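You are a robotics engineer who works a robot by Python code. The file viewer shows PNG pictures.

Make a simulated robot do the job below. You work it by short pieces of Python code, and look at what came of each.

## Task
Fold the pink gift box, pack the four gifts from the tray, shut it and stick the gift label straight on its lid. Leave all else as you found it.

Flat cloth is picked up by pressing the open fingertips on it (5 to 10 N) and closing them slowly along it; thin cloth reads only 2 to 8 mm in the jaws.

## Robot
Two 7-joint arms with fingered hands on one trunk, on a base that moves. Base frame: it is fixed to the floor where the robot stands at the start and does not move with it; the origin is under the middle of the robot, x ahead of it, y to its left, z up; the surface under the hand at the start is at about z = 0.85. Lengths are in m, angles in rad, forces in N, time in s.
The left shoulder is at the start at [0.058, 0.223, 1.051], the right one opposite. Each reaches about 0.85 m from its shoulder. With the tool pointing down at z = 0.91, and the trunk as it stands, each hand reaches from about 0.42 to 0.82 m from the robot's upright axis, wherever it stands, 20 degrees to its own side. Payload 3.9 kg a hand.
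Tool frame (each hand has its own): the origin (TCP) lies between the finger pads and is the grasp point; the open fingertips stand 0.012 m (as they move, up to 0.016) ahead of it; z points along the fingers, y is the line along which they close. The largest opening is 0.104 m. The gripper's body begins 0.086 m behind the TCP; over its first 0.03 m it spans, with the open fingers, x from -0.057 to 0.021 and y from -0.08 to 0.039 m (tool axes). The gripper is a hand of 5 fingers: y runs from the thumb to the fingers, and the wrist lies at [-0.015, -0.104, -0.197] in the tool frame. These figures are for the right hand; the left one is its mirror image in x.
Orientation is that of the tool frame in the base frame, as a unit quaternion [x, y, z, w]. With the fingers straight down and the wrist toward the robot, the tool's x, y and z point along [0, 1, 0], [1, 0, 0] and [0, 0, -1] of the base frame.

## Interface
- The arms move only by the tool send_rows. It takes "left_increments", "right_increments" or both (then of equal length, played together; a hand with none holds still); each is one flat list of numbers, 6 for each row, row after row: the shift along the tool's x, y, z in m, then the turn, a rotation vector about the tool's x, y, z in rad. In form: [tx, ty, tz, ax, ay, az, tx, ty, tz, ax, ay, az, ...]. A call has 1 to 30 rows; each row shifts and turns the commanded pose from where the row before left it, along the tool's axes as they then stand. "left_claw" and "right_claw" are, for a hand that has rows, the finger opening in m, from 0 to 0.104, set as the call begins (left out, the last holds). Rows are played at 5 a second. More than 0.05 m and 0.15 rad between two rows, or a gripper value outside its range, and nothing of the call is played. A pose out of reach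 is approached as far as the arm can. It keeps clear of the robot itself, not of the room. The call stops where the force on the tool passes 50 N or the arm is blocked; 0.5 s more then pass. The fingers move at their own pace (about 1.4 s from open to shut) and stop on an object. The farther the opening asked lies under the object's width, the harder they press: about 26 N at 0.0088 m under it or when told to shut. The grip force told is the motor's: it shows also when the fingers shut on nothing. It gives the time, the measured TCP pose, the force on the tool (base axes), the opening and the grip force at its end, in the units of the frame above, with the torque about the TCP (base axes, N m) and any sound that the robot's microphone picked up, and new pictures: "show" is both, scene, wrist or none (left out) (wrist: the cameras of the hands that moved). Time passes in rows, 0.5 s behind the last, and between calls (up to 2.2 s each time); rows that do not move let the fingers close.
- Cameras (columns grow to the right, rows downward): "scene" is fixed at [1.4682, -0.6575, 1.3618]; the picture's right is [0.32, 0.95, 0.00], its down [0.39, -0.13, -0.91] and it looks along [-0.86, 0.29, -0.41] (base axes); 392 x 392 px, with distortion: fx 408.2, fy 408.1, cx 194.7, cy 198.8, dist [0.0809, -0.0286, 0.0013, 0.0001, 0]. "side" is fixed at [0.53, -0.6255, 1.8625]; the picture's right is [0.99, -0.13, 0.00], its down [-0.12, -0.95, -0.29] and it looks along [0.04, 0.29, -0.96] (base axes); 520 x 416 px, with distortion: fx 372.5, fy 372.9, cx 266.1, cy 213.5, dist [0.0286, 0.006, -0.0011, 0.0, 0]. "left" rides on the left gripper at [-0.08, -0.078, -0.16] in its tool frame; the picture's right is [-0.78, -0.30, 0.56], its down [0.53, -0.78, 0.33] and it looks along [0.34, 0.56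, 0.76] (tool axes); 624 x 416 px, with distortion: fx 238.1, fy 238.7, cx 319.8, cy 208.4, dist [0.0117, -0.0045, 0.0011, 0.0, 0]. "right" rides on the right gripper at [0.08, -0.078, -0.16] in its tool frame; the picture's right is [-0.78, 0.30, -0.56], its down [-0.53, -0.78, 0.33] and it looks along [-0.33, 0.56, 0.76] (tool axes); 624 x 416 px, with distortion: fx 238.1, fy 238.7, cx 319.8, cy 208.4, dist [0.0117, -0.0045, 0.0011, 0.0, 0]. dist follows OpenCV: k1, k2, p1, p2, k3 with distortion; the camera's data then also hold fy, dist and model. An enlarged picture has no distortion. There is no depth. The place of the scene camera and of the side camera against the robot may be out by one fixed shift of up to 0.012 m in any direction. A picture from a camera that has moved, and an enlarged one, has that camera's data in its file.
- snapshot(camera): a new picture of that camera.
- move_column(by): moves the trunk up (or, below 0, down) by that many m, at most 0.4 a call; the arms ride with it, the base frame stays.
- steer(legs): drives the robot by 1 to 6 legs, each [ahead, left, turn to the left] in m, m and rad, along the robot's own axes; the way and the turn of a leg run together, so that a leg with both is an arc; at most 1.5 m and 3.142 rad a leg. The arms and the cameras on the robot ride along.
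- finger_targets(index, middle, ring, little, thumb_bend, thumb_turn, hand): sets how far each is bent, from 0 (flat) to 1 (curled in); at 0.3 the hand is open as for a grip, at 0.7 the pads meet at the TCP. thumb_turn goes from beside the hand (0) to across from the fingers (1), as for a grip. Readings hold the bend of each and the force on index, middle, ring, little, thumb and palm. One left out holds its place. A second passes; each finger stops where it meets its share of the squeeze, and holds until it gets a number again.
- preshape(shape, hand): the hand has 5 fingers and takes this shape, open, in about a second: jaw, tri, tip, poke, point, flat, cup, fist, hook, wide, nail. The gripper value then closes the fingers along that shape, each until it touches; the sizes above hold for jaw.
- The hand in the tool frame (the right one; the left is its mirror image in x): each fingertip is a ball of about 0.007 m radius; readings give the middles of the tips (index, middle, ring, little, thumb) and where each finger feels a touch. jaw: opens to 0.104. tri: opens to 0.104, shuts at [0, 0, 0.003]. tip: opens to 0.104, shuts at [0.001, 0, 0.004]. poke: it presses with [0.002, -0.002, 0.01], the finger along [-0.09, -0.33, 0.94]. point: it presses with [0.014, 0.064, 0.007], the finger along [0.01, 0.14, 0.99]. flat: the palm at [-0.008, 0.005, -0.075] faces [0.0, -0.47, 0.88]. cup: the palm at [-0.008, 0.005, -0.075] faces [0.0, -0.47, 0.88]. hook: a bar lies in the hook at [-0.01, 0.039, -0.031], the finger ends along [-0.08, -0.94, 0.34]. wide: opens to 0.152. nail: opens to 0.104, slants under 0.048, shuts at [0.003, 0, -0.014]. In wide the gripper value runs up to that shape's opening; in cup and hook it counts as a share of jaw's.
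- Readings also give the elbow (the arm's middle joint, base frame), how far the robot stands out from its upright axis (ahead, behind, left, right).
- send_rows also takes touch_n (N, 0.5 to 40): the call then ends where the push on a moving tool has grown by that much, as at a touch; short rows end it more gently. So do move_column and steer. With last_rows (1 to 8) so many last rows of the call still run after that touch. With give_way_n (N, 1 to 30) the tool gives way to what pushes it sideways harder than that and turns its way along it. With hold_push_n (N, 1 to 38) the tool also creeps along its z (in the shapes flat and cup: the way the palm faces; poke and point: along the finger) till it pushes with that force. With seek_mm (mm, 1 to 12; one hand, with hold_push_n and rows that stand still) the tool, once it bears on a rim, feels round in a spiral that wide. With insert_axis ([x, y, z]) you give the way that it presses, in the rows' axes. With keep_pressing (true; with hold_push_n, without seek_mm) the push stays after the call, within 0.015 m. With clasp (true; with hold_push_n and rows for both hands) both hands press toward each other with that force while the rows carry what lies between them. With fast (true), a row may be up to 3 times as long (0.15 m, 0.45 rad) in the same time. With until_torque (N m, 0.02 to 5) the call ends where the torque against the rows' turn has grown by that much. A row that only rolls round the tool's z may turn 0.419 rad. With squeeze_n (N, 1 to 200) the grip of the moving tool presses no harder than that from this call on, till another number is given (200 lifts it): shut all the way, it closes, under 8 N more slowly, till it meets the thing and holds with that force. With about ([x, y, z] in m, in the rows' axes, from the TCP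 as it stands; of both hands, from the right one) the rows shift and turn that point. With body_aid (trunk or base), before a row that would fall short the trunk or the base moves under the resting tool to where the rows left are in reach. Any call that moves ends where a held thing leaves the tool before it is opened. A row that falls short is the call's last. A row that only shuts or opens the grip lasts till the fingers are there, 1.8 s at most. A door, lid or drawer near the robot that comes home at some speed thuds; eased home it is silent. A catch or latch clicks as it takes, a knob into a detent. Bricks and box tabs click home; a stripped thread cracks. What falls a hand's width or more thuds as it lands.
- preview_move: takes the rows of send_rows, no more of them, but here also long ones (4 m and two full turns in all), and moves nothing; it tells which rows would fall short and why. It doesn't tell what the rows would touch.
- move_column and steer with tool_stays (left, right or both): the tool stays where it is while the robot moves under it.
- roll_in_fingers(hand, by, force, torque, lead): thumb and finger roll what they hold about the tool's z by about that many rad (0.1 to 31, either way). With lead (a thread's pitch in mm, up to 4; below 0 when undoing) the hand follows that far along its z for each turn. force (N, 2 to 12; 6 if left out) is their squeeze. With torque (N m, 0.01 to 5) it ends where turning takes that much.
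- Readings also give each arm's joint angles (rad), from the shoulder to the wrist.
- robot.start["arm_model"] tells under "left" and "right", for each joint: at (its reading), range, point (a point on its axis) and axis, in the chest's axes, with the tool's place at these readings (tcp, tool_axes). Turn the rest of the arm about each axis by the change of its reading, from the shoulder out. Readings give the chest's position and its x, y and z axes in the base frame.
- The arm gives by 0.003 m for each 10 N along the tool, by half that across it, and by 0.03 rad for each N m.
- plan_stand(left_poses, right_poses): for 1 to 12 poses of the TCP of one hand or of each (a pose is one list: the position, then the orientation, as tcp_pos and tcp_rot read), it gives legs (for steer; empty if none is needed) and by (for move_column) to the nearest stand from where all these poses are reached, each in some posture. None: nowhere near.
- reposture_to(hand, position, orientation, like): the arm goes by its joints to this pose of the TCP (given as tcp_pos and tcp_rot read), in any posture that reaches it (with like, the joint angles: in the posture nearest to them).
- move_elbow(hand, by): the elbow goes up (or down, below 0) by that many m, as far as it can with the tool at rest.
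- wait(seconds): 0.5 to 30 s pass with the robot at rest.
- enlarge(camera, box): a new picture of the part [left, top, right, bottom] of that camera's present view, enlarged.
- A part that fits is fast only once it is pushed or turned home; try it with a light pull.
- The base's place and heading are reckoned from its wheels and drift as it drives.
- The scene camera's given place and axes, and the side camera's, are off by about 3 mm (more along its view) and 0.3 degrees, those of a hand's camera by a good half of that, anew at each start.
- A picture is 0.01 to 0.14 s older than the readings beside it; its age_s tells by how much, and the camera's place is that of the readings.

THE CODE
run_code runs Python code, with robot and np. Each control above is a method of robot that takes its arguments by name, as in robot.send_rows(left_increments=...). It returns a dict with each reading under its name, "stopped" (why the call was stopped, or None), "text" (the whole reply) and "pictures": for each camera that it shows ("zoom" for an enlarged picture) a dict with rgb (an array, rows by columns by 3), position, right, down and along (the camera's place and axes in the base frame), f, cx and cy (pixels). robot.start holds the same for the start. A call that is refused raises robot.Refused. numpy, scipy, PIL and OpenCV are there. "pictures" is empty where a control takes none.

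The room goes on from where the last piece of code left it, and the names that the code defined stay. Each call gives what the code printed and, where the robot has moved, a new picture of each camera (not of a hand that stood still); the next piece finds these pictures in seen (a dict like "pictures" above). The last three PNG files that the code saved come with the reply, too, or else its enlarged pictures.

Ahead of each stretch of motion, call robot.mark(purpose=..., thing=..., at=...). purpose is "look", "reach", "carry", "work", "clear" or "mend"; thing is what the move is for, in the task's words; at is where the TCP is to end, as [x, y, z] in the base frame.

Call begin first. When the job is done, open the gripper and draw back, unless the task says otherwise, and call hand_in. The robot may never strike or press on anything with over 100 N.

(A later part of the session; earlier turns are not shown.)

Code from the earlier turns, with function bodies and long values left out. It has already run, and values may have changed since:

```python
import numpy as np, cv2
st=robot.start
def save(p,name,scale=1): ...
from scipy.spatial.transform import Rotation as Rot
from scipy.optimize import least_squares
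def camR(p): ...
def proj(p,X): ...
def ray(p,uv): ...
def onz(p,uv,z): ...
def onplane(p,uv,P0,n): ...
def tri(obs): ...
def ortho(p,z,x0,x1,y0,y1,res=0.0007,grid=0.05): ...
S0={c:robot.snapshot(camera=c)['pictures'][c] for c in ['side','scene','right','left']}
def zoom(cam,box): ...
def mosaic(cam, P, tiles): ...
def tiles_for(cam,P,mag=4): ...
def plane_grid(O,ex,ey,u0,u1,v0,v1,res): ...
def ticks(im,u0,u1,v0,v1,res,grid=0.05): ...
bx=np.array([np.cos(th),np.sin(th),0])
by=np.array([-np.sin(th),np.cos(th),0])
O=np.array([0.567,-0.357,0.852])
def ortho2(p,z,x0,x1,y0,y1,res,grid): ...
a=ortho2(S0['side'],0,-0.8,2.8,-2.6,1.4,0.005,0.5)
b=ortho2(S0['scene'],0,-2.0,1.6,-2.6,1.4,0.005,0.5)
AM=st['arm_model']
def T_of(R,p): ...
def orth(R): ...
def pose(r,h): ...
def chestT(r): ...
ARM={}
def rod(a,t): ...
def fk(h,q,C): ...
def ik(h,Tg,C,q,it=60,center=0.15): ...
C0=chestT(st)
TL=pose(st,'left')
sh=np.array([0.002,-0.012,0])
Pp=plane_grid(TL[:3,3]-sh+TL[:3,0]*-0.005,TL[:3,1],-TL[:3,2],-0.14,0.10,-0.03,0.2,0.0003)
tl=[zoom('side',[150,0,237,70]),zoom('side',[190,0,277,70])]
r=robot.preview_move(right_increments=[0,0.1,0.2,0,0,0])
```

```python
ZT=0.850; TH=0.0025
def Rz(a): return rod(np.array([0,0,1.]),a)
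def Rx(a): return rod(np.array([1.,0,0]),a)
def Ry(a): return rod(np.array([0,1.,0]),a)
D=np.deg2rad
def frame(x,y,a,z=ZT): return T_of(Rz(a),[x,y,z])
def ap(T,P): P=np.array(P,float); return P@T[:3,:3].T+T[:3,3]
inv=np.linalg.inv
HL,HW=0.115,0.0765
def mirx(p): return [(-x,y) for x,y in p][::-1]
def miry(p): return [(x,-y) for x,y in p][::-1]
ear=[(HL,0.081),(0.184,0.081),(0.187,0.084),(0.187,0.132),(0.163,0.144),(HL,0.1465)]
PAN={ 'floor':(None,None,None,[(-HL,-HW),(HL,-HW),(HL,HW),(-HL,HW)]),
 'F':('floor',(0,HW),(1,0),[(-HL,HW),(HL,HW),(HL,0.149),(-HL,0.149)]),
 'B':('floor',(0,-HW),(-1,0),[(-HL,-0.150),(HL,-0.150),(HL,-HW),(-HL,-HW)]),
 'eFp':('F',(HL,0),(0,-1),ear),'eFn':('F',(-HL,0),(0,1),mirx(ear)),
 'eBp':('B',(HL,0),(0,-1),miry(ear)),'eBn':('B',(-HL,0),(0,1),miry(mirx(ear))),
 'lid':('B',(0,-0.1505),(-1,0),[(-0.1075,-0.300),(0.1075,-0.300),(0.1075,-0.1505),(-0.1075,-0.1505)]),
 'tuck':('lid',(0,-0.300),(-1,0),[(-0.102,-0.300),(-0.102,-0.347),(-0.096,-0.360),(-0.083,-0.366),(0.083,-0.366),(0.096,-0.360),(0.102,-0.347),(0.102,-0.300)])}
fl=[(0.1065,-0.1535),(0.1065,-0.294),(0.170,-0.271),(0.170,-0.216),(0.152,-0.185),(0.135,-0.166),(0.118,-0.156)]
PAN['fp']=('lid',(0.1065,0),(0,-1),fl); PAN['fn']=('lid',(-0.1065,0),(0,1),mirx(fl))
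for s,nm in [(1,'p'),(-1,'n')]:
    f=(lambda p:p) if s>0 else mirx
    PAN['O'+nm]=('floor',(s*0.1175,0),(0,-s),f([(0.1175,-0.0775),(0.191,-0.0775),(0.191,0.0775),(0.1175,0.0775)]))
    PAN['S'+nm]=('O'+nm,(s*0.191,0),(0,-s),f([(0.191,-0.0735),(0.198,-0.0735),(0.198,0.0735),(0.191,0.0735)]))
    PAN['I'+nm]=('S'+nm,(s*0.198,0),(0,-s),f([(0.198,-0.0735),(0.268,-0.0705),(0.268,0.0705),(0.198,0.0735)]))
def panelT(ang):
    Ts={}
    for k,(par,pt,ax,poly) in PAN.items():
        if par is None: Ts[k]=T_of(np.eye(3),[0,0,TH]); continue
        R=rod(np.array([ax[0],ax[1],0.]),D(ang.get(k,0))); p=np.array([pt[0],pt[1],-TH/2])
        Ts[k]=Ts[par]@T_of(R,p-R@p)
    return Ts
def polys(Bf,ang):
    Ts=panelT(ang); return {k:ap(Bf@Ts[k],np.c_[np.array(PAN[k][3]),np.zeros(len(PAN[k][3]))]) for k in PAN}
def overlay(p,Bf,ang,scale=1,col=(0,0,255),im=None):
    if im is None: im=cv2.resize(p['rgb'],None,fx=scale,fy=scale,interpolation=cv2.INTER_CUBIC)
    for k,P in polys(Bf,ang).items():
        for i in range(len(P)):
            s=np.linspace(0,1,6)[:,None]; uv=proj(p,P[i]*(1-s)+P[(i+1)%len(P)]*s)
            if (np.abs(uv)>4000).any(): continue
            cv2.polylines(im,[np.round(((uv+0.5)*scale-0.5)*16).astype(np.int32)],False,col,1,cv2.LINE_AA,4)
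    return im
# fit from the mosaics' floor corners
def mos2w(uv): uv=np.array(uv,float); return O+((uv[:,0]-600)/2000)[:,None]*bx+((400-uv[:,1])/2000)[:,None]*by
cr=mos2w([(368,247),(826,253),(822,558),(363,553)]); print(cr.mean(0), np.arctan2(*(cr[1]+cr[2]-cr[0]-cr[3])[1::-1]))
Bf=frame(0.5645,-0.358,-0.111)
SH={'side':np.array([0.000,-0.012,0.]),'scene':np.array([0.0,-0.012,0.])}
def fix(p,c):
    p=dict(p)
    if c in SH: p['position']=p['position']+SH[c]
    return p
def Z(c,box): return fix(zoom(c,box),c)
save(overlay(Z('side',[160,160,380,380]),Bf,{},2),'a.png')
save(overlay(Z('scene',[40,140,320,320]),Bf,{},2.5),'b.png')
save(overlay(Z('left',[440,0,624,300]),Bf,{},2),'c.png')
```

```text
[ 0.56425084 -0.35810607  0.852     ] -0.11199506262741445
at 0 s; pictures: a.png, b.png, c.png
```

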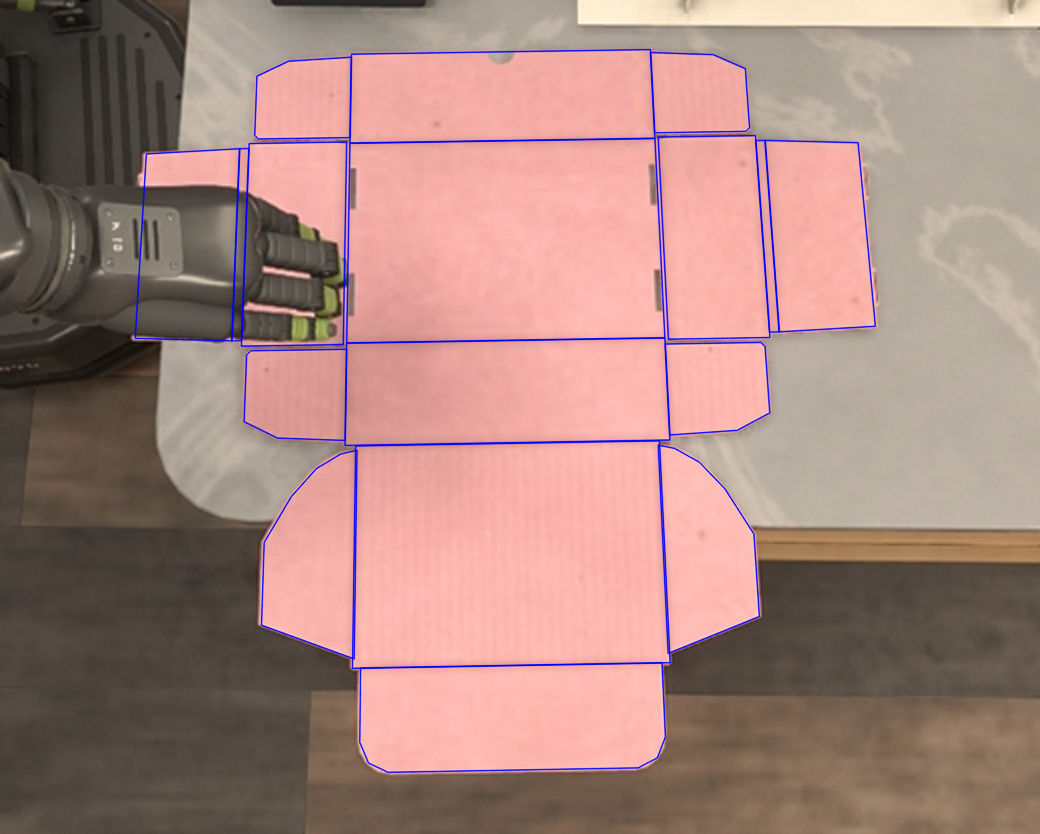

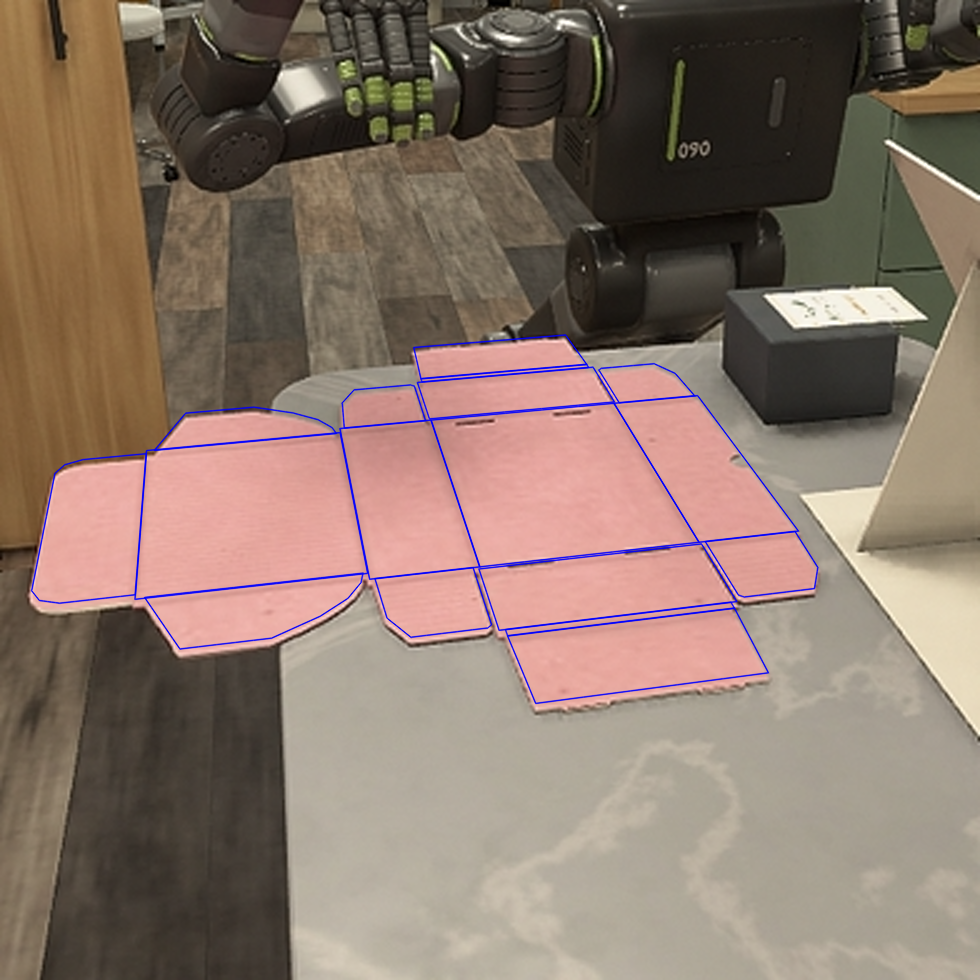

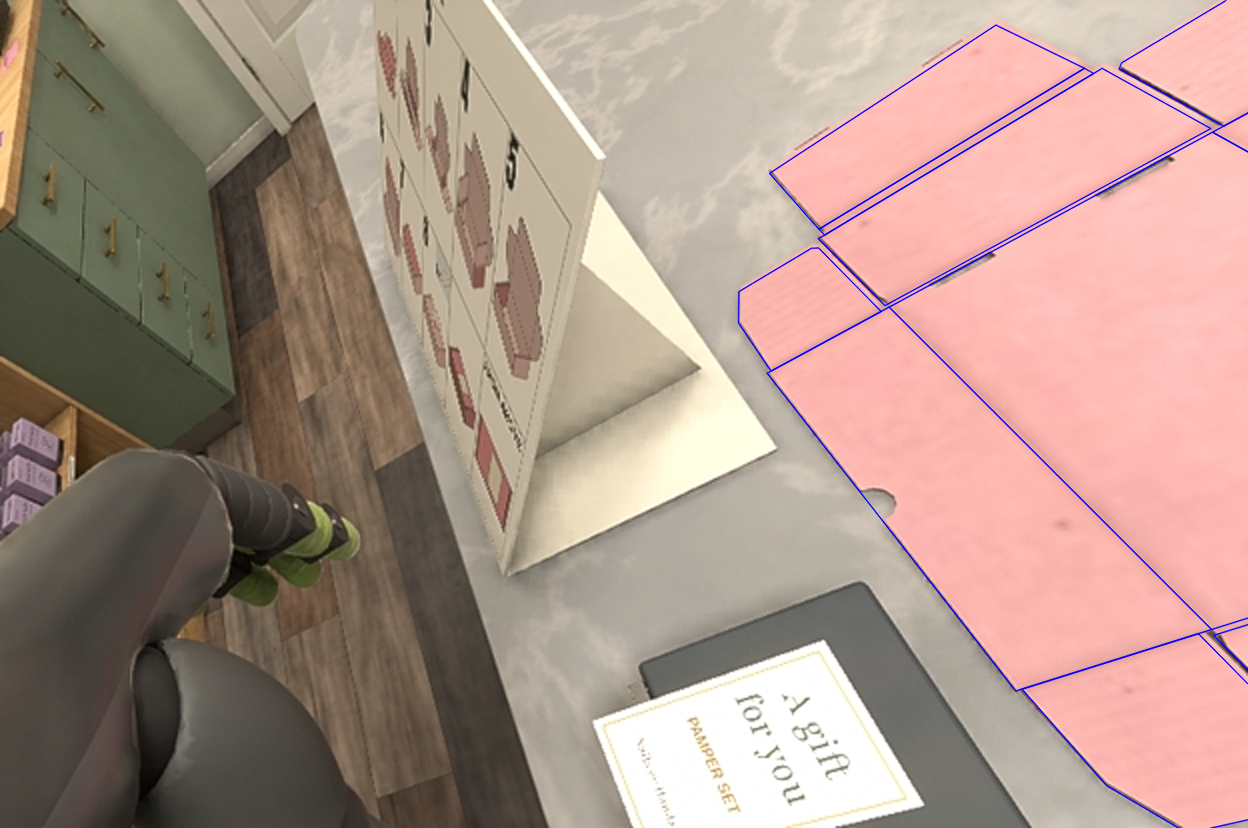

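```python
CAL0={'side':[zoom('side',[160,160,380,380])],'scene':[zoom('scene',[40,170,290,310])],'left':[zoom('left',[440,0,624,300])],'right':[zoom('right',[50,80,380,360])]}
# table outline & obstacles
sp=fix(S0['side'],'side')
print('table',onz(sp,[(500,102.5),(210,101),(186,125),(175,268),(215,297),(500,300.5)],ZT).round(3))
L0=S0['left']
for nm,obs in {'disp top a':[(L0,(505,210.5)),(sp,(245.5,141.5)),(S0['right'],(117,98))],'lab a':[(L0,(489.5,232)),(S0['right'],(79,85))],'lab b':[(L0,(526,293)),(S0['right'],(7.5,114))],'sign':[(L0,(409.5,56)),(fix(S0['scene'],'scene'),(293.5,131)),(sp,(291.5,102))]}.items(): print(nm,tri(obs))
TT=frame(0.5645,-0.358,-0.127)
print(ap(inv(TT),onz(sp,[(500,102.5),(210,101),(186,125),(175,268),(215,297),(500,300.5)],ZT)).round(3))
def HR(yaw,pitch=0,roll=0):
    R0=np.array([[0,1,0],[1,0,0],[0,0,-1.]])
    return Rz(D(yaw))@Rx(D(roll))@Ry(-D(pitch))@R0
def tipsjaw(w,h='right'):
    y=0.0075+w/2; s=1 if h=='right' else -1
    return np.array([[0.006*s,y,0.0035],[-0.011*s,y,0.004],[-0.028*s,y+0.001,0],[-0.043*s,y,-0.012-0.007*w/0.104],[0,-y,0.0025]])
MCP=np.array([[0.012,0.030,-0.075],[-0.008,0.033,-0.078],[-0.028,0.031,-0.076],[-0.046,0.024,-0.080]])
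FL=[0.0845,0.0905,0.086,0.072]
def hand_spheres(h,w=None,tips=None):
    s=np.array([1 if h=='right' else -1,1,1.]); tips=(tipsjaw(w,h) if tips is None else np.array(tips))*s
    S=[];N=[]
    for i,nm in enumerate(['index','middle','ring','little']):
        a,b=MCP[i],tips[i]; d=np.linalg.norm(b-a); u=(b-a)/d; n=np.cross(u,[1,0,0]); n/=np.linalg.norm(n)
        bow=0.8*np.sqrt(max(FL[i]**2-d*d,0))/2; pip=a+u*d*0.53+n*bow
        for t,r in [(0,.011),(.33,.0095),(.66,.009),(1,.009)]: S.append(np.r_[a+(pip-a)*t,r]); N.append(nm)
        for t,r in [(.33,.008),(.66,.008)]: S.append(np.r_[pip+(b-pip)*t,r]); N.append(nm)
        S.append(np.r_[b,.007]); N.append(nm+'Tip')
    a=np.array([0.003,-0.028,-0.088]); b=tips[4]
    for t,r in [(0,.015),(.2,.015),(.4,.014),(.55,.011),(.7,.009),(.85,.009)]: S.append(np.r_[a+(b-a)*t,r]); N.append('thumb')
    S.append(np.r_[b,.0075]); N.append('thumbTip')
    for x in [0.005,-0.017,-0.04]:
        for y,z in [(0.017,-0.084),(-0.005,-0.100),(-0.03,-0.115)]: S.append([x,y,z,0.019]); N.append('palm')
    S+= [[-0.015,-0.055,-0.133,0.038],[-0.015,-0.078,-0.163,0.044],[-0.015,-0.104,-0.197,0.056],[0.083,-0.083,-0.167,0.024],[0.05,-0.08,-0.162,0.012]]; N+=['base','base','wrist','cam','cam']
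    S=np.array(S,float); S[:,:3]*=s
    return S,N
def body_spheres(h,T,w=None,q=None,C=None,tips=None):
    S,N=hand_spheres(h,w,tips); S=np.c_[ap(T,S[:,:3]),S[:,3]]; N=list(N)
    if q is not None:
        _,P,_=fk(h,q,C); E=[]
        for t in np.linspace(0.15,1,6): E.append(np.r_[P[1]+(P[3]-P[1])*t,0.058]); N.append('upper')
        for t in np.linspace(0,0.85,5): E.append(np.r_[P[4]+(P[5]-P[4])*t,0.05]); N.append('fore')
        S=np.vstack([S,E])
    return S,N
def d_poly(X,P):
    n=np.cross(P[1]-P[0],P[2]-P[0]); n/=np.linalg.norm(n); c=P.mean(0); dn=(X-P[0])@n; inside=np.ones(len(X),bool); de=np.full(len(X),9.)
    for i in range(len(P)):
        a,b=P[i],P[(i+1)%len(P)]; e=b-a; m=np.cross(n,e); m*=np.sign(m@(c-a)); inside&=((X-a)@m>=0)
        t=np.clip((X-a)@e/(e@e),0,1); de=np.minimum(de,np.linalg.norm(X-a-t[:,None]*e,axis=1))
    return np.where(inside,np.abs(dn),de)
def d_box(X,lo,hi):
    d=np.maximum(np.array(lo)-X,X-np.array(hi)); return np.linalg.norm(np.maximum(d,0),axis=1)+np.minimum(d.max(1),0)
def d_env(X):
    Y=ap(inv(TT),X); r=0.075
    d2=d_box(Y[:,:2],[-0.249+r,-0.207+r],[1.06-r,0.378-r])-r; dz=np.maximum(Y[:,2],-0.8-Y[:,2])
    tb=np.hypot(np.maximum(d2,0),np.maximum(dz,0))+np.minimum(np.maximum(d2,dz),0)
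    sg=np.minimum(d_poly(Y,np.array([[0.058,0.36,0],[0.46,0.36,0],[0.46,0.215,0.267],[0.058,0.215,0.267]]))-0.003,np.minimum(d_poly(Y,np.array([[0.142,0.177,0],[0.142,0.35,0],[0.142,0.25,0.2]])),d_poly(Y,np.array([[0.378,0.177,0],[0.378,0.35,0],[0.378,0.25,0.2]]))))
    return {'table':tb,'disp':d_box(Y,[-0.18,0.185,0],[-0.057,0.35,0.075]),'sign':sg}
def clear(S,N,Bf=None,ang=None,thr=0.012,other=None):
    out=[]; ds=d_env(S[:,:3])
    if Bf is not None:
        Ts=panelT(ang)
        for k in PAN:
            P=ap(Bf@Ts[k],np.c_[np.array(PAN[k][3]),np.full(len(PAN[k][3]),-TH/2)]); ds[k]=d_poly(S[:,:3],P)-TH/2
    for k,d in ds.items():
        d=d-S[:,3]; i=d.argmin()
        if d[i]<(thr if k not in('sign','disp') else 0.03): out.append('%s-%s %.0f'%(N[i],k,d[i]*1000))
    if other is not None:
        S2,N2=other; d=np.linalg.norm(S[:,None,:3]-S2[None,:,:3],axis=2)-S[:,None,3]-S2[None,:,3]; i,j=np.unravel_index(d.argmin(),d.shape)
        if d[i,j]<0.04: out.append('%s-other:%s %.0f'%(N[i],N2[j],d[i,j]*1000))
    return out
def hp(F,h,part,p,yaw,pitch=0,roll=0,w=0.0):
    R=HR(yaw,pitch,roll); t=tipsjaw(w,h)
    off={'tcp':np.zeros(3),'index':t[0],'middle':t[1],'ring':t[2],'thumb':t[4]}[part] if isinstance(part,str) else np.array(part)
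    return F@T_of(R,np.array(p,float)-R@off)
def chest_at(x,y,a,dz): return frame(x,y,a,0)@T_of(Ry(D(9.7)),[0.019,-0.0025,1.0565+dz])
def check(h,seq,C,q,other=None,thr=0.012):
    for T,w,B_,ang in seq:
        q,e,er=ik(h,T,C,q); S,N=body_spheres(h,T,w,q,C)
        lim=ARM[h]['lim']; mg=np.minimum(q-lim[:,0],lim[:,1]-q)
        print(h[0],'e %.0f/%.0f'%(e*1000,np.rad2deg(er)),q.round(2),'el',fk(h,q,C)[1][3].round(2),clear(S,N,B_,ang,thr,other))
    return q,(S,N)
C=chest_at(-0.03,-0.17,-0.45,0.1)
qL=np.array(st['left_joint angles']); qR=np.array(st['right_joint angles'])
TLh=hp(Bf,'left','tcp',(-0.01,0.055,0.0135),-80,0,w=0.08)
qL1,oL=check('left',[(TLh,0.08,Bf,{'B':a}) for a in (0,110,125)],C,qL)
def arcB(r,a,x,off=0.0085):  # ball centre outside the back wall at angle a
    a=D(a); return (x,-HW-r*np.cos(a)-off*np.sin(a),TH/2+r*np.sin(a)-off*np.cos(a))
seq=[(hp(Bf,'right','middle',arcB(r,a,-0.06),yw,pt,w=0.104),0.104,Bf,{'B':max(a,0)}) for r,a,yw,pt in [(0.19,-5,25,85),(0.185,15,28,78),(0.17,35,32,68),(0.15,55,36,58),(0.12,80,40,45),(0.10,105,45,32),(0.10,120,45,28)]]
qR1,_=check('right',seq,C,qR,oL)
```

```text
table [[ 1.327 -0.07   0.85 ]
 [ 0.443  0.054  0.85 ]
 [ 0.363 -0.021  0.85 ]
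 [ 0.304 -0.453  0.85 ]
 [ 0.405 -0.544  0.85 ]
 [ 1.147 -0.646  0.85 ]]
disp top a (array([ 0.52774337, -0.1600862 ,  0.93294108]), array([0.0065, 0.0174, 0.0119]))
lab a (array([ 0.50975189, -0.13616156,  0.92671275]), array([0.0002, 0.0002]))
lab b (array([ 0.4353966 , -0.12557047,  0.92593451]), array([0.0015, 0.0015]))
sign (array([ 0.65105404, -0.15449415,  1.11270322]), array([0.0022, 0.0013, 0.0022]))
[[ 0.72   0.382 -0.   ]
 [-0.173  0.393 -0.   ]
 [-0.243  0.309 -0.   ]
 [-0.246 -0.127 -0.   ]
 [-0.135 -0.205 -0.   ]
 [ 0.614 -0.212 -0.   ]]
l e 0/0 [ 1.31  0.67 -1.17  1.43  1.48 -1.05 -0.44] el [0.42 0.07 1.05] ['middleTip-table 2', 'middleTip-floor -0', 'thumbTip-F 1']
l e 0/0 [ 1.28  0.66 -1.11  1.43  1.45 -1.08 -0.44] el [0.42 0.07 1.04] ['middleTip-table 2', 'middleTip-floor -0', 'thumbTip-F 1']
l e 0/0 [ 1.26  0.65 -1.09  1.43  1.44 -1.09 -0.45] el [0.42 0.07 1.03] ['middleTip-table 2', 'middleTip-floor -0', 'thumbTip-F 1']
r e 21/1 [ 0.92  0.2  -1.5   0.06 -2.29 -1.61 -2.53] el [ 0.1  -0.53  0.91] []
r e 26/4 [ 1.03  0.24 -1.82  0.06 -2.08 -1.58 -2.41] el [ 0.12 -0.55  0.94] ['indexTip-lid -4', 'ring-tuck 1', 'index-fn 1']
r e 69/10 [ 1.15  0.25 -1.93  0.06 -2.19 -1.54 -2.24] el [ 0.13 -0.57  0.97] ['indexTip-lid -8', 'index-fn -3']
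r e 101/14 [ 1.27  0.22 -2.05  0.06 -2.31 -1.49 -2.08] el [ 0.16 -0.57  1.  ] ['thumbTip-table 12', 'index-lid -9', 'index-fn -2']
r e 124/18 [ 1.4   0.14 -2.2   0.06 -2.47 -1.41 -1.86] el [ 0.19 -0.55  1.03] ['index-lid -8', 'index-fn 4']
r e 127/18 [ 1.51  0.03 -2.36  0.06 -2.65 -1.36 -1.63] el [ 0.21 -0.53  1.06] ['indexTip-lid -5']
r e 132/19 [ 1.54 -0.04 -2.42  0.06 -2.7  -1.31 -1.53] el [ 0.22 -0.51  1.07] ['indexTip-lid -7']
at 0 s; pictures: 058_zoom.png, 059_zoom.png, 060_zoom.png
```

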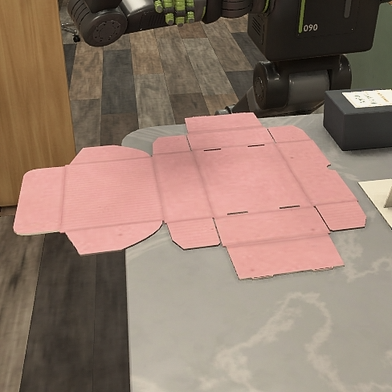

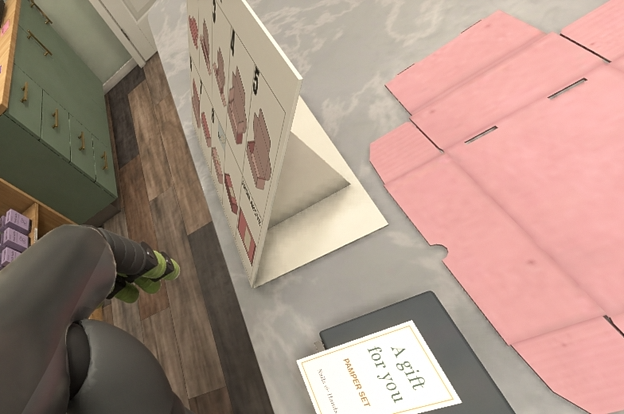

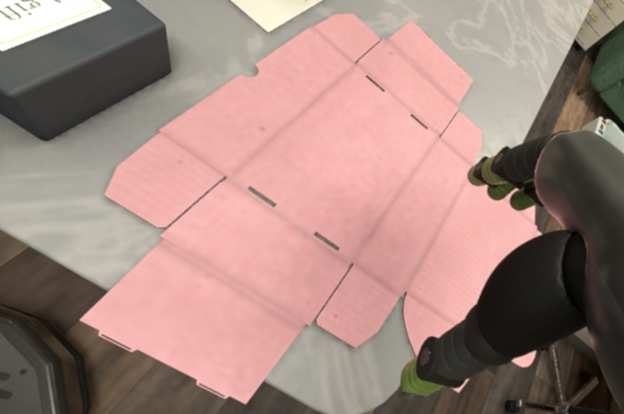

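```python
from scipy.spatial.transform import Slerp
for h in ARM: ARM[h]['lim'][3,0]=0.3
def interp(Ta,Tb,s):
    rv=Rot.from_matrix(Ta[:3,:3].T@Tb[:3,:3]).as_rotvec()
    return T_of(Ta[:3,:3]@Rot.from_rotvec(rv*s).as_matrix(),Ta[:3,3]*(1-s)+Tb[:3,3]*s)
def dist(Ta,Tb): return np.linalg.norm(Ta[:3,3]-Tb[:3,3]),np.linalg.norm(Rot.from_matrix(Ta[:3,:3].T@Tb[:3,:3]).as_rotvec())
def ikpath(h,T,C,q):
    T0=fk(h,q,C)[0]; d,a=dist(T0,T); n=int(max(d/0.04,a/0.2))+1
    for s in np.arange(1,n+1)/n: q,e,er=ik(h,interp(T0,T,s),C,q,it=12,center=0.12)
    return q,e,er
def check(h,seq,C,q,other=None,thr=0.012):
    for T,w,B_,ang in seq:
        q,e,er=ikpath(h,T,C,q); S,N=body_spheres(h,T,w,q,C)
        print(h[0],('FAIL %.0f/%.0f'%(e*1000,np.rad2deg(er)) if e>0.002 or er>0.02 else 'ok'),q.round(1),'elz %.2f'%fk(h,q,C)[1][3][2],clear(S,N,B_,ang,thr,other))
    return q,(S,N)
C=chest_at(-0.03,-0.17,-0.45,0.08)
TLh=hp(Bf,'left','tcp',(-0.01,0.055,0.0135),-80,0,w=0.104)
qL1,oL=check('left',[(TLh,0.104,Bf,{'B':a}) for a in (110,125)],C,qL)
seq=[(hp(Bf,'right','index',arcB(r,a,-0.07),yw,pt,w=0.104),0.104,Bf,{'B':max(a,0)}) for r,a,yw,pt in [(0.19,-5,25,85),(0.185,15,28,78),(0.17,35,32,68),(0.15,55,36,58),(0.12,80,40,45),(0.10,105,45,32),(0.10,120,45,28)]]
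qR1,_=check('right',seq,C,qR,oL)
print('slide')
B2=TT@frame(-0.135,-0.05,D(27),0)
A1={'B':88,'eBn':85}
qL2,oL=check('left',[(B2@inv(Bf)@TLh,0.104,B2,A1),(hp(B2,'left','tcp',(0.045,-0.01,0.0135),-120,5),0,B2,dict(A1,F=118))],C,qL1)
def arcF(r,a,x,off=0.009):
    a=D(a); return (x,HW+r*np.cos(a)+off*np.sin(a),TH/2+r*np.sin(a)-off*np.cos(a))
seq=[(hp(B2,'right','thumb',arcF(r,a,-0.098),yw,pt,w=0.05),0.05,B2,dict(A1,F=max(a,0))) for r,a,yw,pt in [(0.06,-8,-75,90),(0.06,20,-75,85),(0.06,50,-75,80),(0.06,85,-75,72),(0.06,115,-75,65)]]
qR2,_=check('right',seq,C,qR1,oL)
```

```text
l ok [ 1.5  0.7 -1.3  1.4  1.6 -1.  -0.4] elz 1.06 ['middleTip-table 2', 'middleTip-floor -0', 'thumbTip-F 1']
l ok [ 1.4  0.7 -1.3  1.4  1.6 -1.  -0.4] elz 1.06 ['middleTip-table 2', 'middleTip-floor -0', 'thumbTip-F 1']
r FAIL 11/2 [ 0.9  0.3 -1.2  0.3 -2.5 -1.5 -2.6] elz 0.90 []
r ok [ 1.   0.7 -1.4  0.9 -2.4 -1.1 -2.6] elz 0.95 ['indexTip-lid 0', 'middle-tuck 1', 'middle-fn 3']
r ok [ 1.1  0.9 -1.4  1.3 -2.4 -0.8 -2.6] elz 1.00 ['indexTip-lid 0', 'index-fn 5']
r ok [ 1.3  0.9 -1.6  1.6 -2.5 -0.5 -2.6] elz 1.04 ['indexTip-lid 0', 'index-fn 9']
r ok [ 1.6  0.9 -1.8  1.7 -2.5 -0.3 -2.4] elz 1.09 ['indexTip-lid 0']
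r ok [ 1.9  0.7 -2.2  1.7 -2.5 -0.2 -2.2] elz 1.17 ['indexTip-lid 0']
r ok [ 2.   0.6 -2.2  1.8 -2.4 -0.1 -2.2] elz 1.19 ['indexTip-lid 0']
slide
l ok [ 1.4  0.6 -1.4  2.1  0.8 -1.2  0.9] elz 1.04 ['middleTip-table 2', 'middleTip-floor -0', 'thumbTip-F 1']
l ok [ 1.4  0.6 -1.4  1.5  1.6 -0.9 -0.5] elz 1.05 ['thumbTip-table 3', 'thumbTip-floor 0']
r FAIL 183/45 [ 0.1 -0.4 -0.1  0.6 -2.8 -2.  -3. ] elz 0.83 ['thumb-F 6', 'thumb-eFn 11']
r FAIL 202/47 [ 0.1 -0.4 -0.1  0.6 -2.8 -2.  -3. ] elz 0.83 ['thumbTip-F 0', 'thumb-eFn 8']
r FAIL 183/52 [-0.4 -0.4 -0.2  1.6 -2.8 -1.3 -3. ] elz 0.87 ['thumbTip-F 0', 'thumbTip-eFn 10']
r FAIL 183/51 [-0.6 -0.4 -0.2  2.1 -2.8 -0.6 -3. ] elz 0.90 ['thumbTip-F 0', 'thumbTip-eFn 10']
r FAIL 181/47 [-0.6 -0.4  0.   2.5 -2.8  0.1 -3. ] elz 0.89 ['thumbTip-F 0', 'thumbTip-eFn 10']
at 0 s; pictures: none, as the robot has not moved
```

```python
I4=np.eye(4)
for sg in [(1,1,1),(-1,-1,-1),(-1,1,-1),(1,-1,1),(-1,1,1),(-1,-1,1),(1,1,-1),(1,-1,-1)]:
    q=np.array([1.4,0.7,-1.3,1.4,1.6,-1.0,-0.4]); q2=q*np.r_[1,1,1,1,sg]
    a=fk('left',q,I4)[0]; b=fk('right',q2,I4)[0]
    print(sg,np.round(a[:3,3]*[1,-1,1]-b[:3,3],3))
def ikall(h,T,C,n=24,seed=0):
    rng=np.random.default_rng(seed); lim=ARM[h]['lim']; out=[]
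    for i in range(n):
        q=np.r_[rng.uniform(0.3,2),rng.uniform(0.2,1.3),rng.uniform(-1.8,0),rng.uniform(1,2),rng.uniform(-2.5,2.5),rng.uniform(-1.8,1.8),rng.uniform(-2.5,2.5)]
        q,e,er=ik(h,T,C,q,it=40)
        if e<0.001 and er<0.01: out.append((np.min(np.minimum(q-lim[:,0],lim[:,1]-q)),q))
    out.sort(key=lambda t:-t[0]); return out
def touch(h,T,w,Bf_,ang,k,side=-1,tips=None,gap=0):
    # shift T along the panel normal till the hand just touches the panel's outer (-1) or inner (+1) face
    Tk=Bf_@panelT(ang)[k]; n=Tk[:3,2]*side; P=ap(Tk,np.c_[np.array(PAN[k][3]),np.full(len(PAN[k][3]),-TH/2)])
    S,N=hand_spheres(h,w,tips); T=T.copy(); T[:3,3]+=n*0.04
    for _ in range(25):
        d=(d_poly(ap(T,S[:,:3]),P)-S[:,3]-TH/2).min()-gap; T[:3,3]-=n*min(d,0.02)
        if abs(d)<1e-4: break
    return T
def onpanel(ang,k,xy,off): return ap(panelT(ang)[k],[xy[0],xy[1],off])
def plan1(C,B2,verbose=True):
    TRh=hp(Bf,'right','tcp',(0.02,-0.025,0.0135),25,0,w=0.104)
    q=ikall('right',TRh,C)
    for m,x in q[:6]: print('  ',round(m,2),x.round(1))
    qR1,oR=check('right',[(TRh,0.104,Bf,{}),(B2@inv(Bf)@TRh,0.104,B2,{'F':120})],C,q[0][1])
    seq=[(hp(B2,'left','thumb',arcF(r,a,-0.10),yw,pt,w=0.05),0.05,B2,dict(F=max(a,0))) for r,a,yw,pt in [(0.06,-8,-65,85),(0.06,20,-65,82),(0.06,50,-68,78),(0.06,85,-70,72),(0.06,115,-72,65)]]
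    qL1,_=check('left',seq,C,qL,oR)
    A={'F':88}
    qL2,oL=check('left',[(hp(B2,'left','tcp',(0.05,0.03,0.0135),-110,5),0,B2,dict(A,B=115))],C,qL1)
    seq=[(hp(B2,'right','index',arcB(r,a,-0.085),yw,pt,w=0.104),0.104,B2,dict(A,B=max(a,0))) for r,a,yw,pt in [(0.14,-5,10,80),(0.14,15,14,75),(0.135,35,18,68),(0.125,55,24,58),(0.11,80,32,45),(0.10,105,42,32),(0.10,115,45,28)]]
    qR2,_=check('right',seq,C,qR1,oL)
    A['B']=88; seq=[]
    for a,yw in [(0,20),(40,10),(80,-8),(112,-27)]:
        an=dict(A,eBn=a); seq.append((touch('right',hp(B2,'right','index',onpanel(an,'eBn',(-0.175,-0.122),-0.01),yw,50),0,B2,an,'eBn'),0,B2,an))
    A['eBn']=88
    for a,yw in [(0,-10),(40,0),(80,15),(112,28)]:
        an=dict(A,eFn=a); seq.append((touch('right',hp(B2,'right','ring',onpanel(an,'eFn',(-0.168,0.122),-0.01),yw,50),0,B2,an,'eFn'),0,B2,an))
    A['eFn']=88; qR2,_=check('right',seq,C,qR2,oL); seq=[]
    for o,t,pt,w in [(0,0,80,.06),(45,0,65,.06),(90,0,50,.07),(90,45,35,.09),(90,90,15,.09),(90,135,5,.06),(90,170,0,.02)]:
        an=dict(A,On=o,Sn=t/2,In=t/2); seq.append((touch('right',hp(B2,'right','middle',onpanel(an,'In',(-0.248,0),-0.01),0,pt,w=w),w,B2,an,'In'),w,B2,an))
    qR2,_=check('right',seq,C,qR2,oL)
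B2=TT@frame(-0.125,-0.055,D(20),0); print(B2[:3,3])
C=chest_at(-0.06,-0.14,-0.50,0.08)
plan1(C,B2)
```

```text
(1, 1, 1) [-0.    -0.003 -0.001]
(-1, -1, -1) [-0.066 -0.    -0.037]
(-1, 1, -1) [-0.022  0.094 -0.396]
(1, -1, 1) [-0.054  0.041 -0.371]
(-1, 1, 1) [ 0.003  0.081 -0.404]
(-1, -1, 1) [-0.057 -0.026 -0.048]
(1, 1, -1) [ 0.01  -0.028 -0.013]
(1, -1, -1) [-0.029  0.027 -0.38 ]
[ 0.43354047 -0.39672469  0.85      ]
   0.31 [ 1.6 -0.1 -1.6  0.6  1.6 -0.8 -0.2]
   0.31 [ 1.6 -0.1 -1.6  0.6  1.6 -0.8 -0.2]
   0.31 [ 1.7 -0.1 -1.7  0.6  1.7 -0.8 -0.2]
   0.31 [ 1.7 -0.1 -1.8  0.6  1.8 -0.8 -0.2]
   0.31 [ 1.6 -0.1 -1.4  0.6  1.4 -0.9 -0.2]
   0.3 [ 1.5 -0.1 -1.2  0.6  1.3 -0.9 -0.2]
r ok [ 1.6 -0.1 -1.5  0.6  1.6 -0.8 -0.2] elz 1.09 ['middleTip-table 2', 'middleTip-floor -0']
r ok [ 1.5  0.4 -1.4  1.3  1.5 -0.9 -0.3] elz 1.07 ['middleTip-table 2', 'middleTip-floor -0']
l ok [ 0.9  0.6 -2.   1.9 -1.7 -1.6  2.1] elz 0.93 ['thumbTip-table 9', 'thumb-F 5', 'thumb-eFn 8']
l ok [ 0.9  0.7 -1.9  2.1 -1.6 -1.5  2. ] elz 0.93 ['thumbTip-F 0', 'thumb-eFn 4']
l ok [ 0.9  0.8 -1.8  2.2 -1.5 -1.3  2. ] elz 0.95 ['thumbTip-F 0', 'thumb-eFn 8']
l ok [ 1.   0.7 -1.7  2.3 -1.3 -1.2  1.8] elz 0.95 ['thumbTip-F 0', 'thumbTip-eFn 9']
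l ok [ 1.   0.7 -1.6  2.2 -1.  -1.1  1.7] elz 0.95 ['thumbTip-F 0', 'thumbTip-eFn 9', 'middle-other:cam 24']
l ok [ 2.1  0.4 -2.5  1.5  0.   0.4  1.8] elz 1.23 ['thumbTip-table 3', 'thumbTip-floor 0', 'thumb-F 5']
r FAIL 12/2 [ 0.8  0.3  0.1  0.3  2.3 -1.5 -2.2] elz 0.89 ['ring-lid 8', 'middle-fn 5']
r ok [ 0.8  0.3  0.2  0.6  2.2 -1.4 -2. ] elz 0.88 ['middle-lid -1', 'middle-fn -4']
r ok [ 0.7  0.3  0.2  1.   2.  -1.3 -1.6] elz 0.87 ['index-lid -0', 'index-fn 0']
r ok [ 0.6  0.4  0.1  1.3  1.9 -1.3 -1.4] elz 0.87 ['indexTip-lid 0', 'index-fn 2']
r ok [ 0.7  0.5 -0.1  1.5  1.8 -1.3 -1.1] elz 0.89 ['indexTip-lid 0', 'index-fn 8']
r ok [ 0.8  0.5 -0.3  1.5  1.7 -1.5 -1. ] elz 0.92 ['indexTip-lid 0']
r ok [ 0.9  0.5 -0.3  1.5  1.7 -1.5 -1. ] elz 0.93 ['indexTip-lid 0']
r ok [ 0.3  0.5  0.1  1.8  1.9 -1.  -1.1] elz 0.85 ['index-eBn -0']
r ok [ 0.1  0.5  0.   2.1  1.6 -0.8 -0.9] elz 0.84 ['indexTip-eBn -0']
r ok [ 0.   0.2 -0.1  2.3  0.8 -0.6 -0.5] elz 0.81 ['indexTip-eBn -0']
r ok [-0.1 -0.2 -0.2  2.3  0.2 -0.6 -0.4] elz 0.81 ['indexTip-eBn 0']
r ok [-0.4  0.1 -0.5  2.5  0.1 -0.5 -0.3] elz 0.84 ['littleTip-eFn -0']
r ok [-0.1  0.5 -0.4  2.4  0.5 -0.4 -0.1] elz 0.84 ['littleTip-eFn -0']
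r ok [ 0.4  0.9 -0.7  2.2  1.  -0.1 -0.2] elz 0.93 ['ringTip-eFn -0']
r ok [ 1.4  1.  -1.8  2.   0.9  0.3  0.2] elz 1.05 ['middleTip-eFn 0', 'little-eBn 7']
r ok [ 0.4  1.  -1.5  1.7  0.9  1.3 -0.3] elz 0.95 ['middle-In 0']
r ok [ 0.5  1.3 -1.3  2.3  1.3  0.8 -0.6] elz 1.04 ['middle-In 0']
r ok [ 1.   1.2 -1.3  2.4  2.6  0.5 -1.5] elz 1.03 ['middleTip-In 0']
r ok [ 2.1  0.9 -2.4  2.4  2.8  0.7 -1.2] elz 1.20 ['middleTip-In 0']
r FAIL 20/10 [ 2.3  0.6 -2.5  2.2  2.8  0.4 -0.8] elz 1.26 ['middleTip-In -0']
r FAIL 23/11 [ 2.4  0.3 -2.5  1.8  2.8 -0.1 -0.5] elz 1.31 ['thumbTip-On 7', 'thumbTip-Sn 0', 'thumbTip-In 0']
r ok [ 2.2  0.4 -2.3  2.   1.1 -0.5  1.1] elz 1.25 ['thumb-eFn 10', 'thumb-On 7', 'thumb-Sn 0', 'thumb-In -0']
at 0 s; pictures: none, as the robot has not moved
```

```python
from scipy.ndimage import map_coordinates, gaussian_filter
def free_edges():
    E=[]
    for k,(par,pt,ax,poly) in PAN.items():
        for i in range(len(poly)):
            a,b=np.array(poly[i]),np.array(poly[(i+1)%len(poly)]); m=(a+b)/2; hinge=False
            for k2,(par2,pt2,ax2,_) in PAN.items():
                if par2 is None or not(k2==k or par2==k): continue
                nn=np.array([-ax2[1],ax2[0]])
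                if abs((a-pt2)@nn)<0.003 and abs((b-pt2)@nn)<0.003: hinge=True
            L=np.linalg.norm(b-a)
            if L>0.012:
                n=max(int(L/0.012),1)
                for s in (np.arange(n)+0.5)/n: E.append((k,a+(b-a)*s,(b-a)/L,hinge))
    return E
FE=free_edges()
def pink(p):
    im=p['rgb'].astype(float); return gaussian_filter((im[...,0]-im[...,1]*1.0-np.abs(im[...,1]-im[...,2])*1.0)/(im[...,0]+20),0.8)
def edge_pts(Bf_,ang,E,zoff=0):
    Ts=panelT(ang); X=np.array([ap(Bf_@Ts[k],[p[0],p[1],zoff]) for k,p,d,_ in E]); Dv=np.array([(Bf_@Ts[k])[:3,:2]@d for k,p,d,_ in E]); return X,Dv
def find_edges(p,X,Dv,rng_m=0.006,thr=0.06):
    pk=p.setdefault('_pk',None)
    if pk is None: pk=p['_pk']=pink(p)
    uv=proj(p,X); t=proj(p,X+Dv*0.001)-uv; t/=np.linalg.norm(t,axis=1,keepdims=True)+1e-9; n=np.c_[-t[:,1],t[:,0]]
    H,W=pk.shape; out=[]
    for i in range(len(X)):
        R=max(rng_m*p['f']/np.linalg.norm(X[i]-p['position']),3)
        if not(R<uv[i,0]<W-R and R<uv[i,1]<H-R): continue
        s=np.arange(-R-2,R+2,0.25); pr=np.mean([map_coordinates(pk,[uv[i,1]+s*n[i,1]+j*t[i,1],uv[i,0]+s*n[i,0]+j*t[i,0]],order=1) for j in(-1.5,0,1.5)],0)
        g=np.abs(pr[12:]-pr[:-12]); j=g.argmax()
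        if g[j]>thr and 0<j<len(g)-1 and max(pr[j],pr[j+12])>0.12: out.append((i,uv[i]+s[j+6]*n[i],n[i]))
    return out
def moved(p,x):
    p=dict(p); R=Rot.from_rotvec(x[3:6]).as_matrix(); p['position']=p['position']+x[:3]
    for k in('right','down','along'): p[k]=R@np.array(p[k])
    return p
EO=[e for e in FE if not e[3] and not(e[0][0]=='O') and not(e[0][0]=='e' and abs(abs(e[1][1])-0.081)<0.002) and not(e[0][0]=='I' and abs(e[1][0])>0.267 and 0.02<abs(e[1][1])<0.06)]
cams={c:dict(CAL0[c][0]) for c in CAL0}
def unpack(x):
    B_=frame(x[0],x[1],x[2],ZT+x[3]); sc=x[4]; B_=B_@np.diag([sc,sc,1,1])
    d={'left':x[5:11],'right':x[11:17],'side':x[17:23]+np.r_[x[29:32],0,0,0],'scene':x[23:29]+np.r_[x[29:32],0,0,0]}
    return B_,d
x=np.r_[0.5645,-0.358,-0.111,0,1,np.zeros(24),0,-0.011,0]
EO2=[e for e in EO if e[0] not in('tuck',)]
for it in range(3):
    B_,d=unpack(x); X,Dv=edge_pts(B_,{},EO2); M={c:find_edges(moved(cams[c],d[c]),X,Dv,0.006 if it==0 else 0.003) for c in cams}
    def res(x):
        B_,d=unpack(x); X,_=edge_pts(B_,{},EO2); r=[]
        for c in cams:
            idx=[m[0] for m in M[c]]; uv=proj(moved(cams[c],d[c]),X[idx]); mpp=np.linalg.norm(X[idx]-cams[c]['position'],axis=1)/cams[c]['f']
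            r.append(((uv-np.array([m[1] for m in M[c]]))*np.array([m[2] for m in M[c]])).sum(1)*mpp/0.001)
        sig=np.r_[[0.0015]*3,[0.004]*3,[0.0015]*3,[0.004]*3,[0.003]*3,[0.005]*3,[0.003]*3,[0.005]*3,[0.008]*3]
        return np.r_[np.concatenate(r),x[5:]/sig,x[3]/0.003]
    s=least_squares(res,x,loss='soft_l1',x_scale=0.01); x=s.x
print({c:len(M[c]) for c in M},np.median(np.abs(s.fun)))
print(x[:5].round(4)); B_,d=unpack(x)
for c in d: print(c,d[c].round(4))
XCAL=x.copy()
save(overlay(moved(cams['scene'],d['scene']),B_,{},3),'a.png')
```

```text
{'side': 108, 'scene': 115, 'left': 52, 'right': 98} 0.4455463323987845
[ 0.5651 -0.3584 -0.1132 -0.0013  1.0091]
left [ 0.0004 -0.0003 -0.0003  0.0031  0.0012 -0.0001]
right [-0.0003  0.0006  0.0013 -0.0036 -0.0001  0.    ]
side [-0.0023 -0.0212 -0.0039  0.0086 -0.0032  0.0006]
scene [-0.0021 -0.0131  0.0034 -0.0024 -0.0006 -0.0029]
at 0 s; pictures: a.png
```

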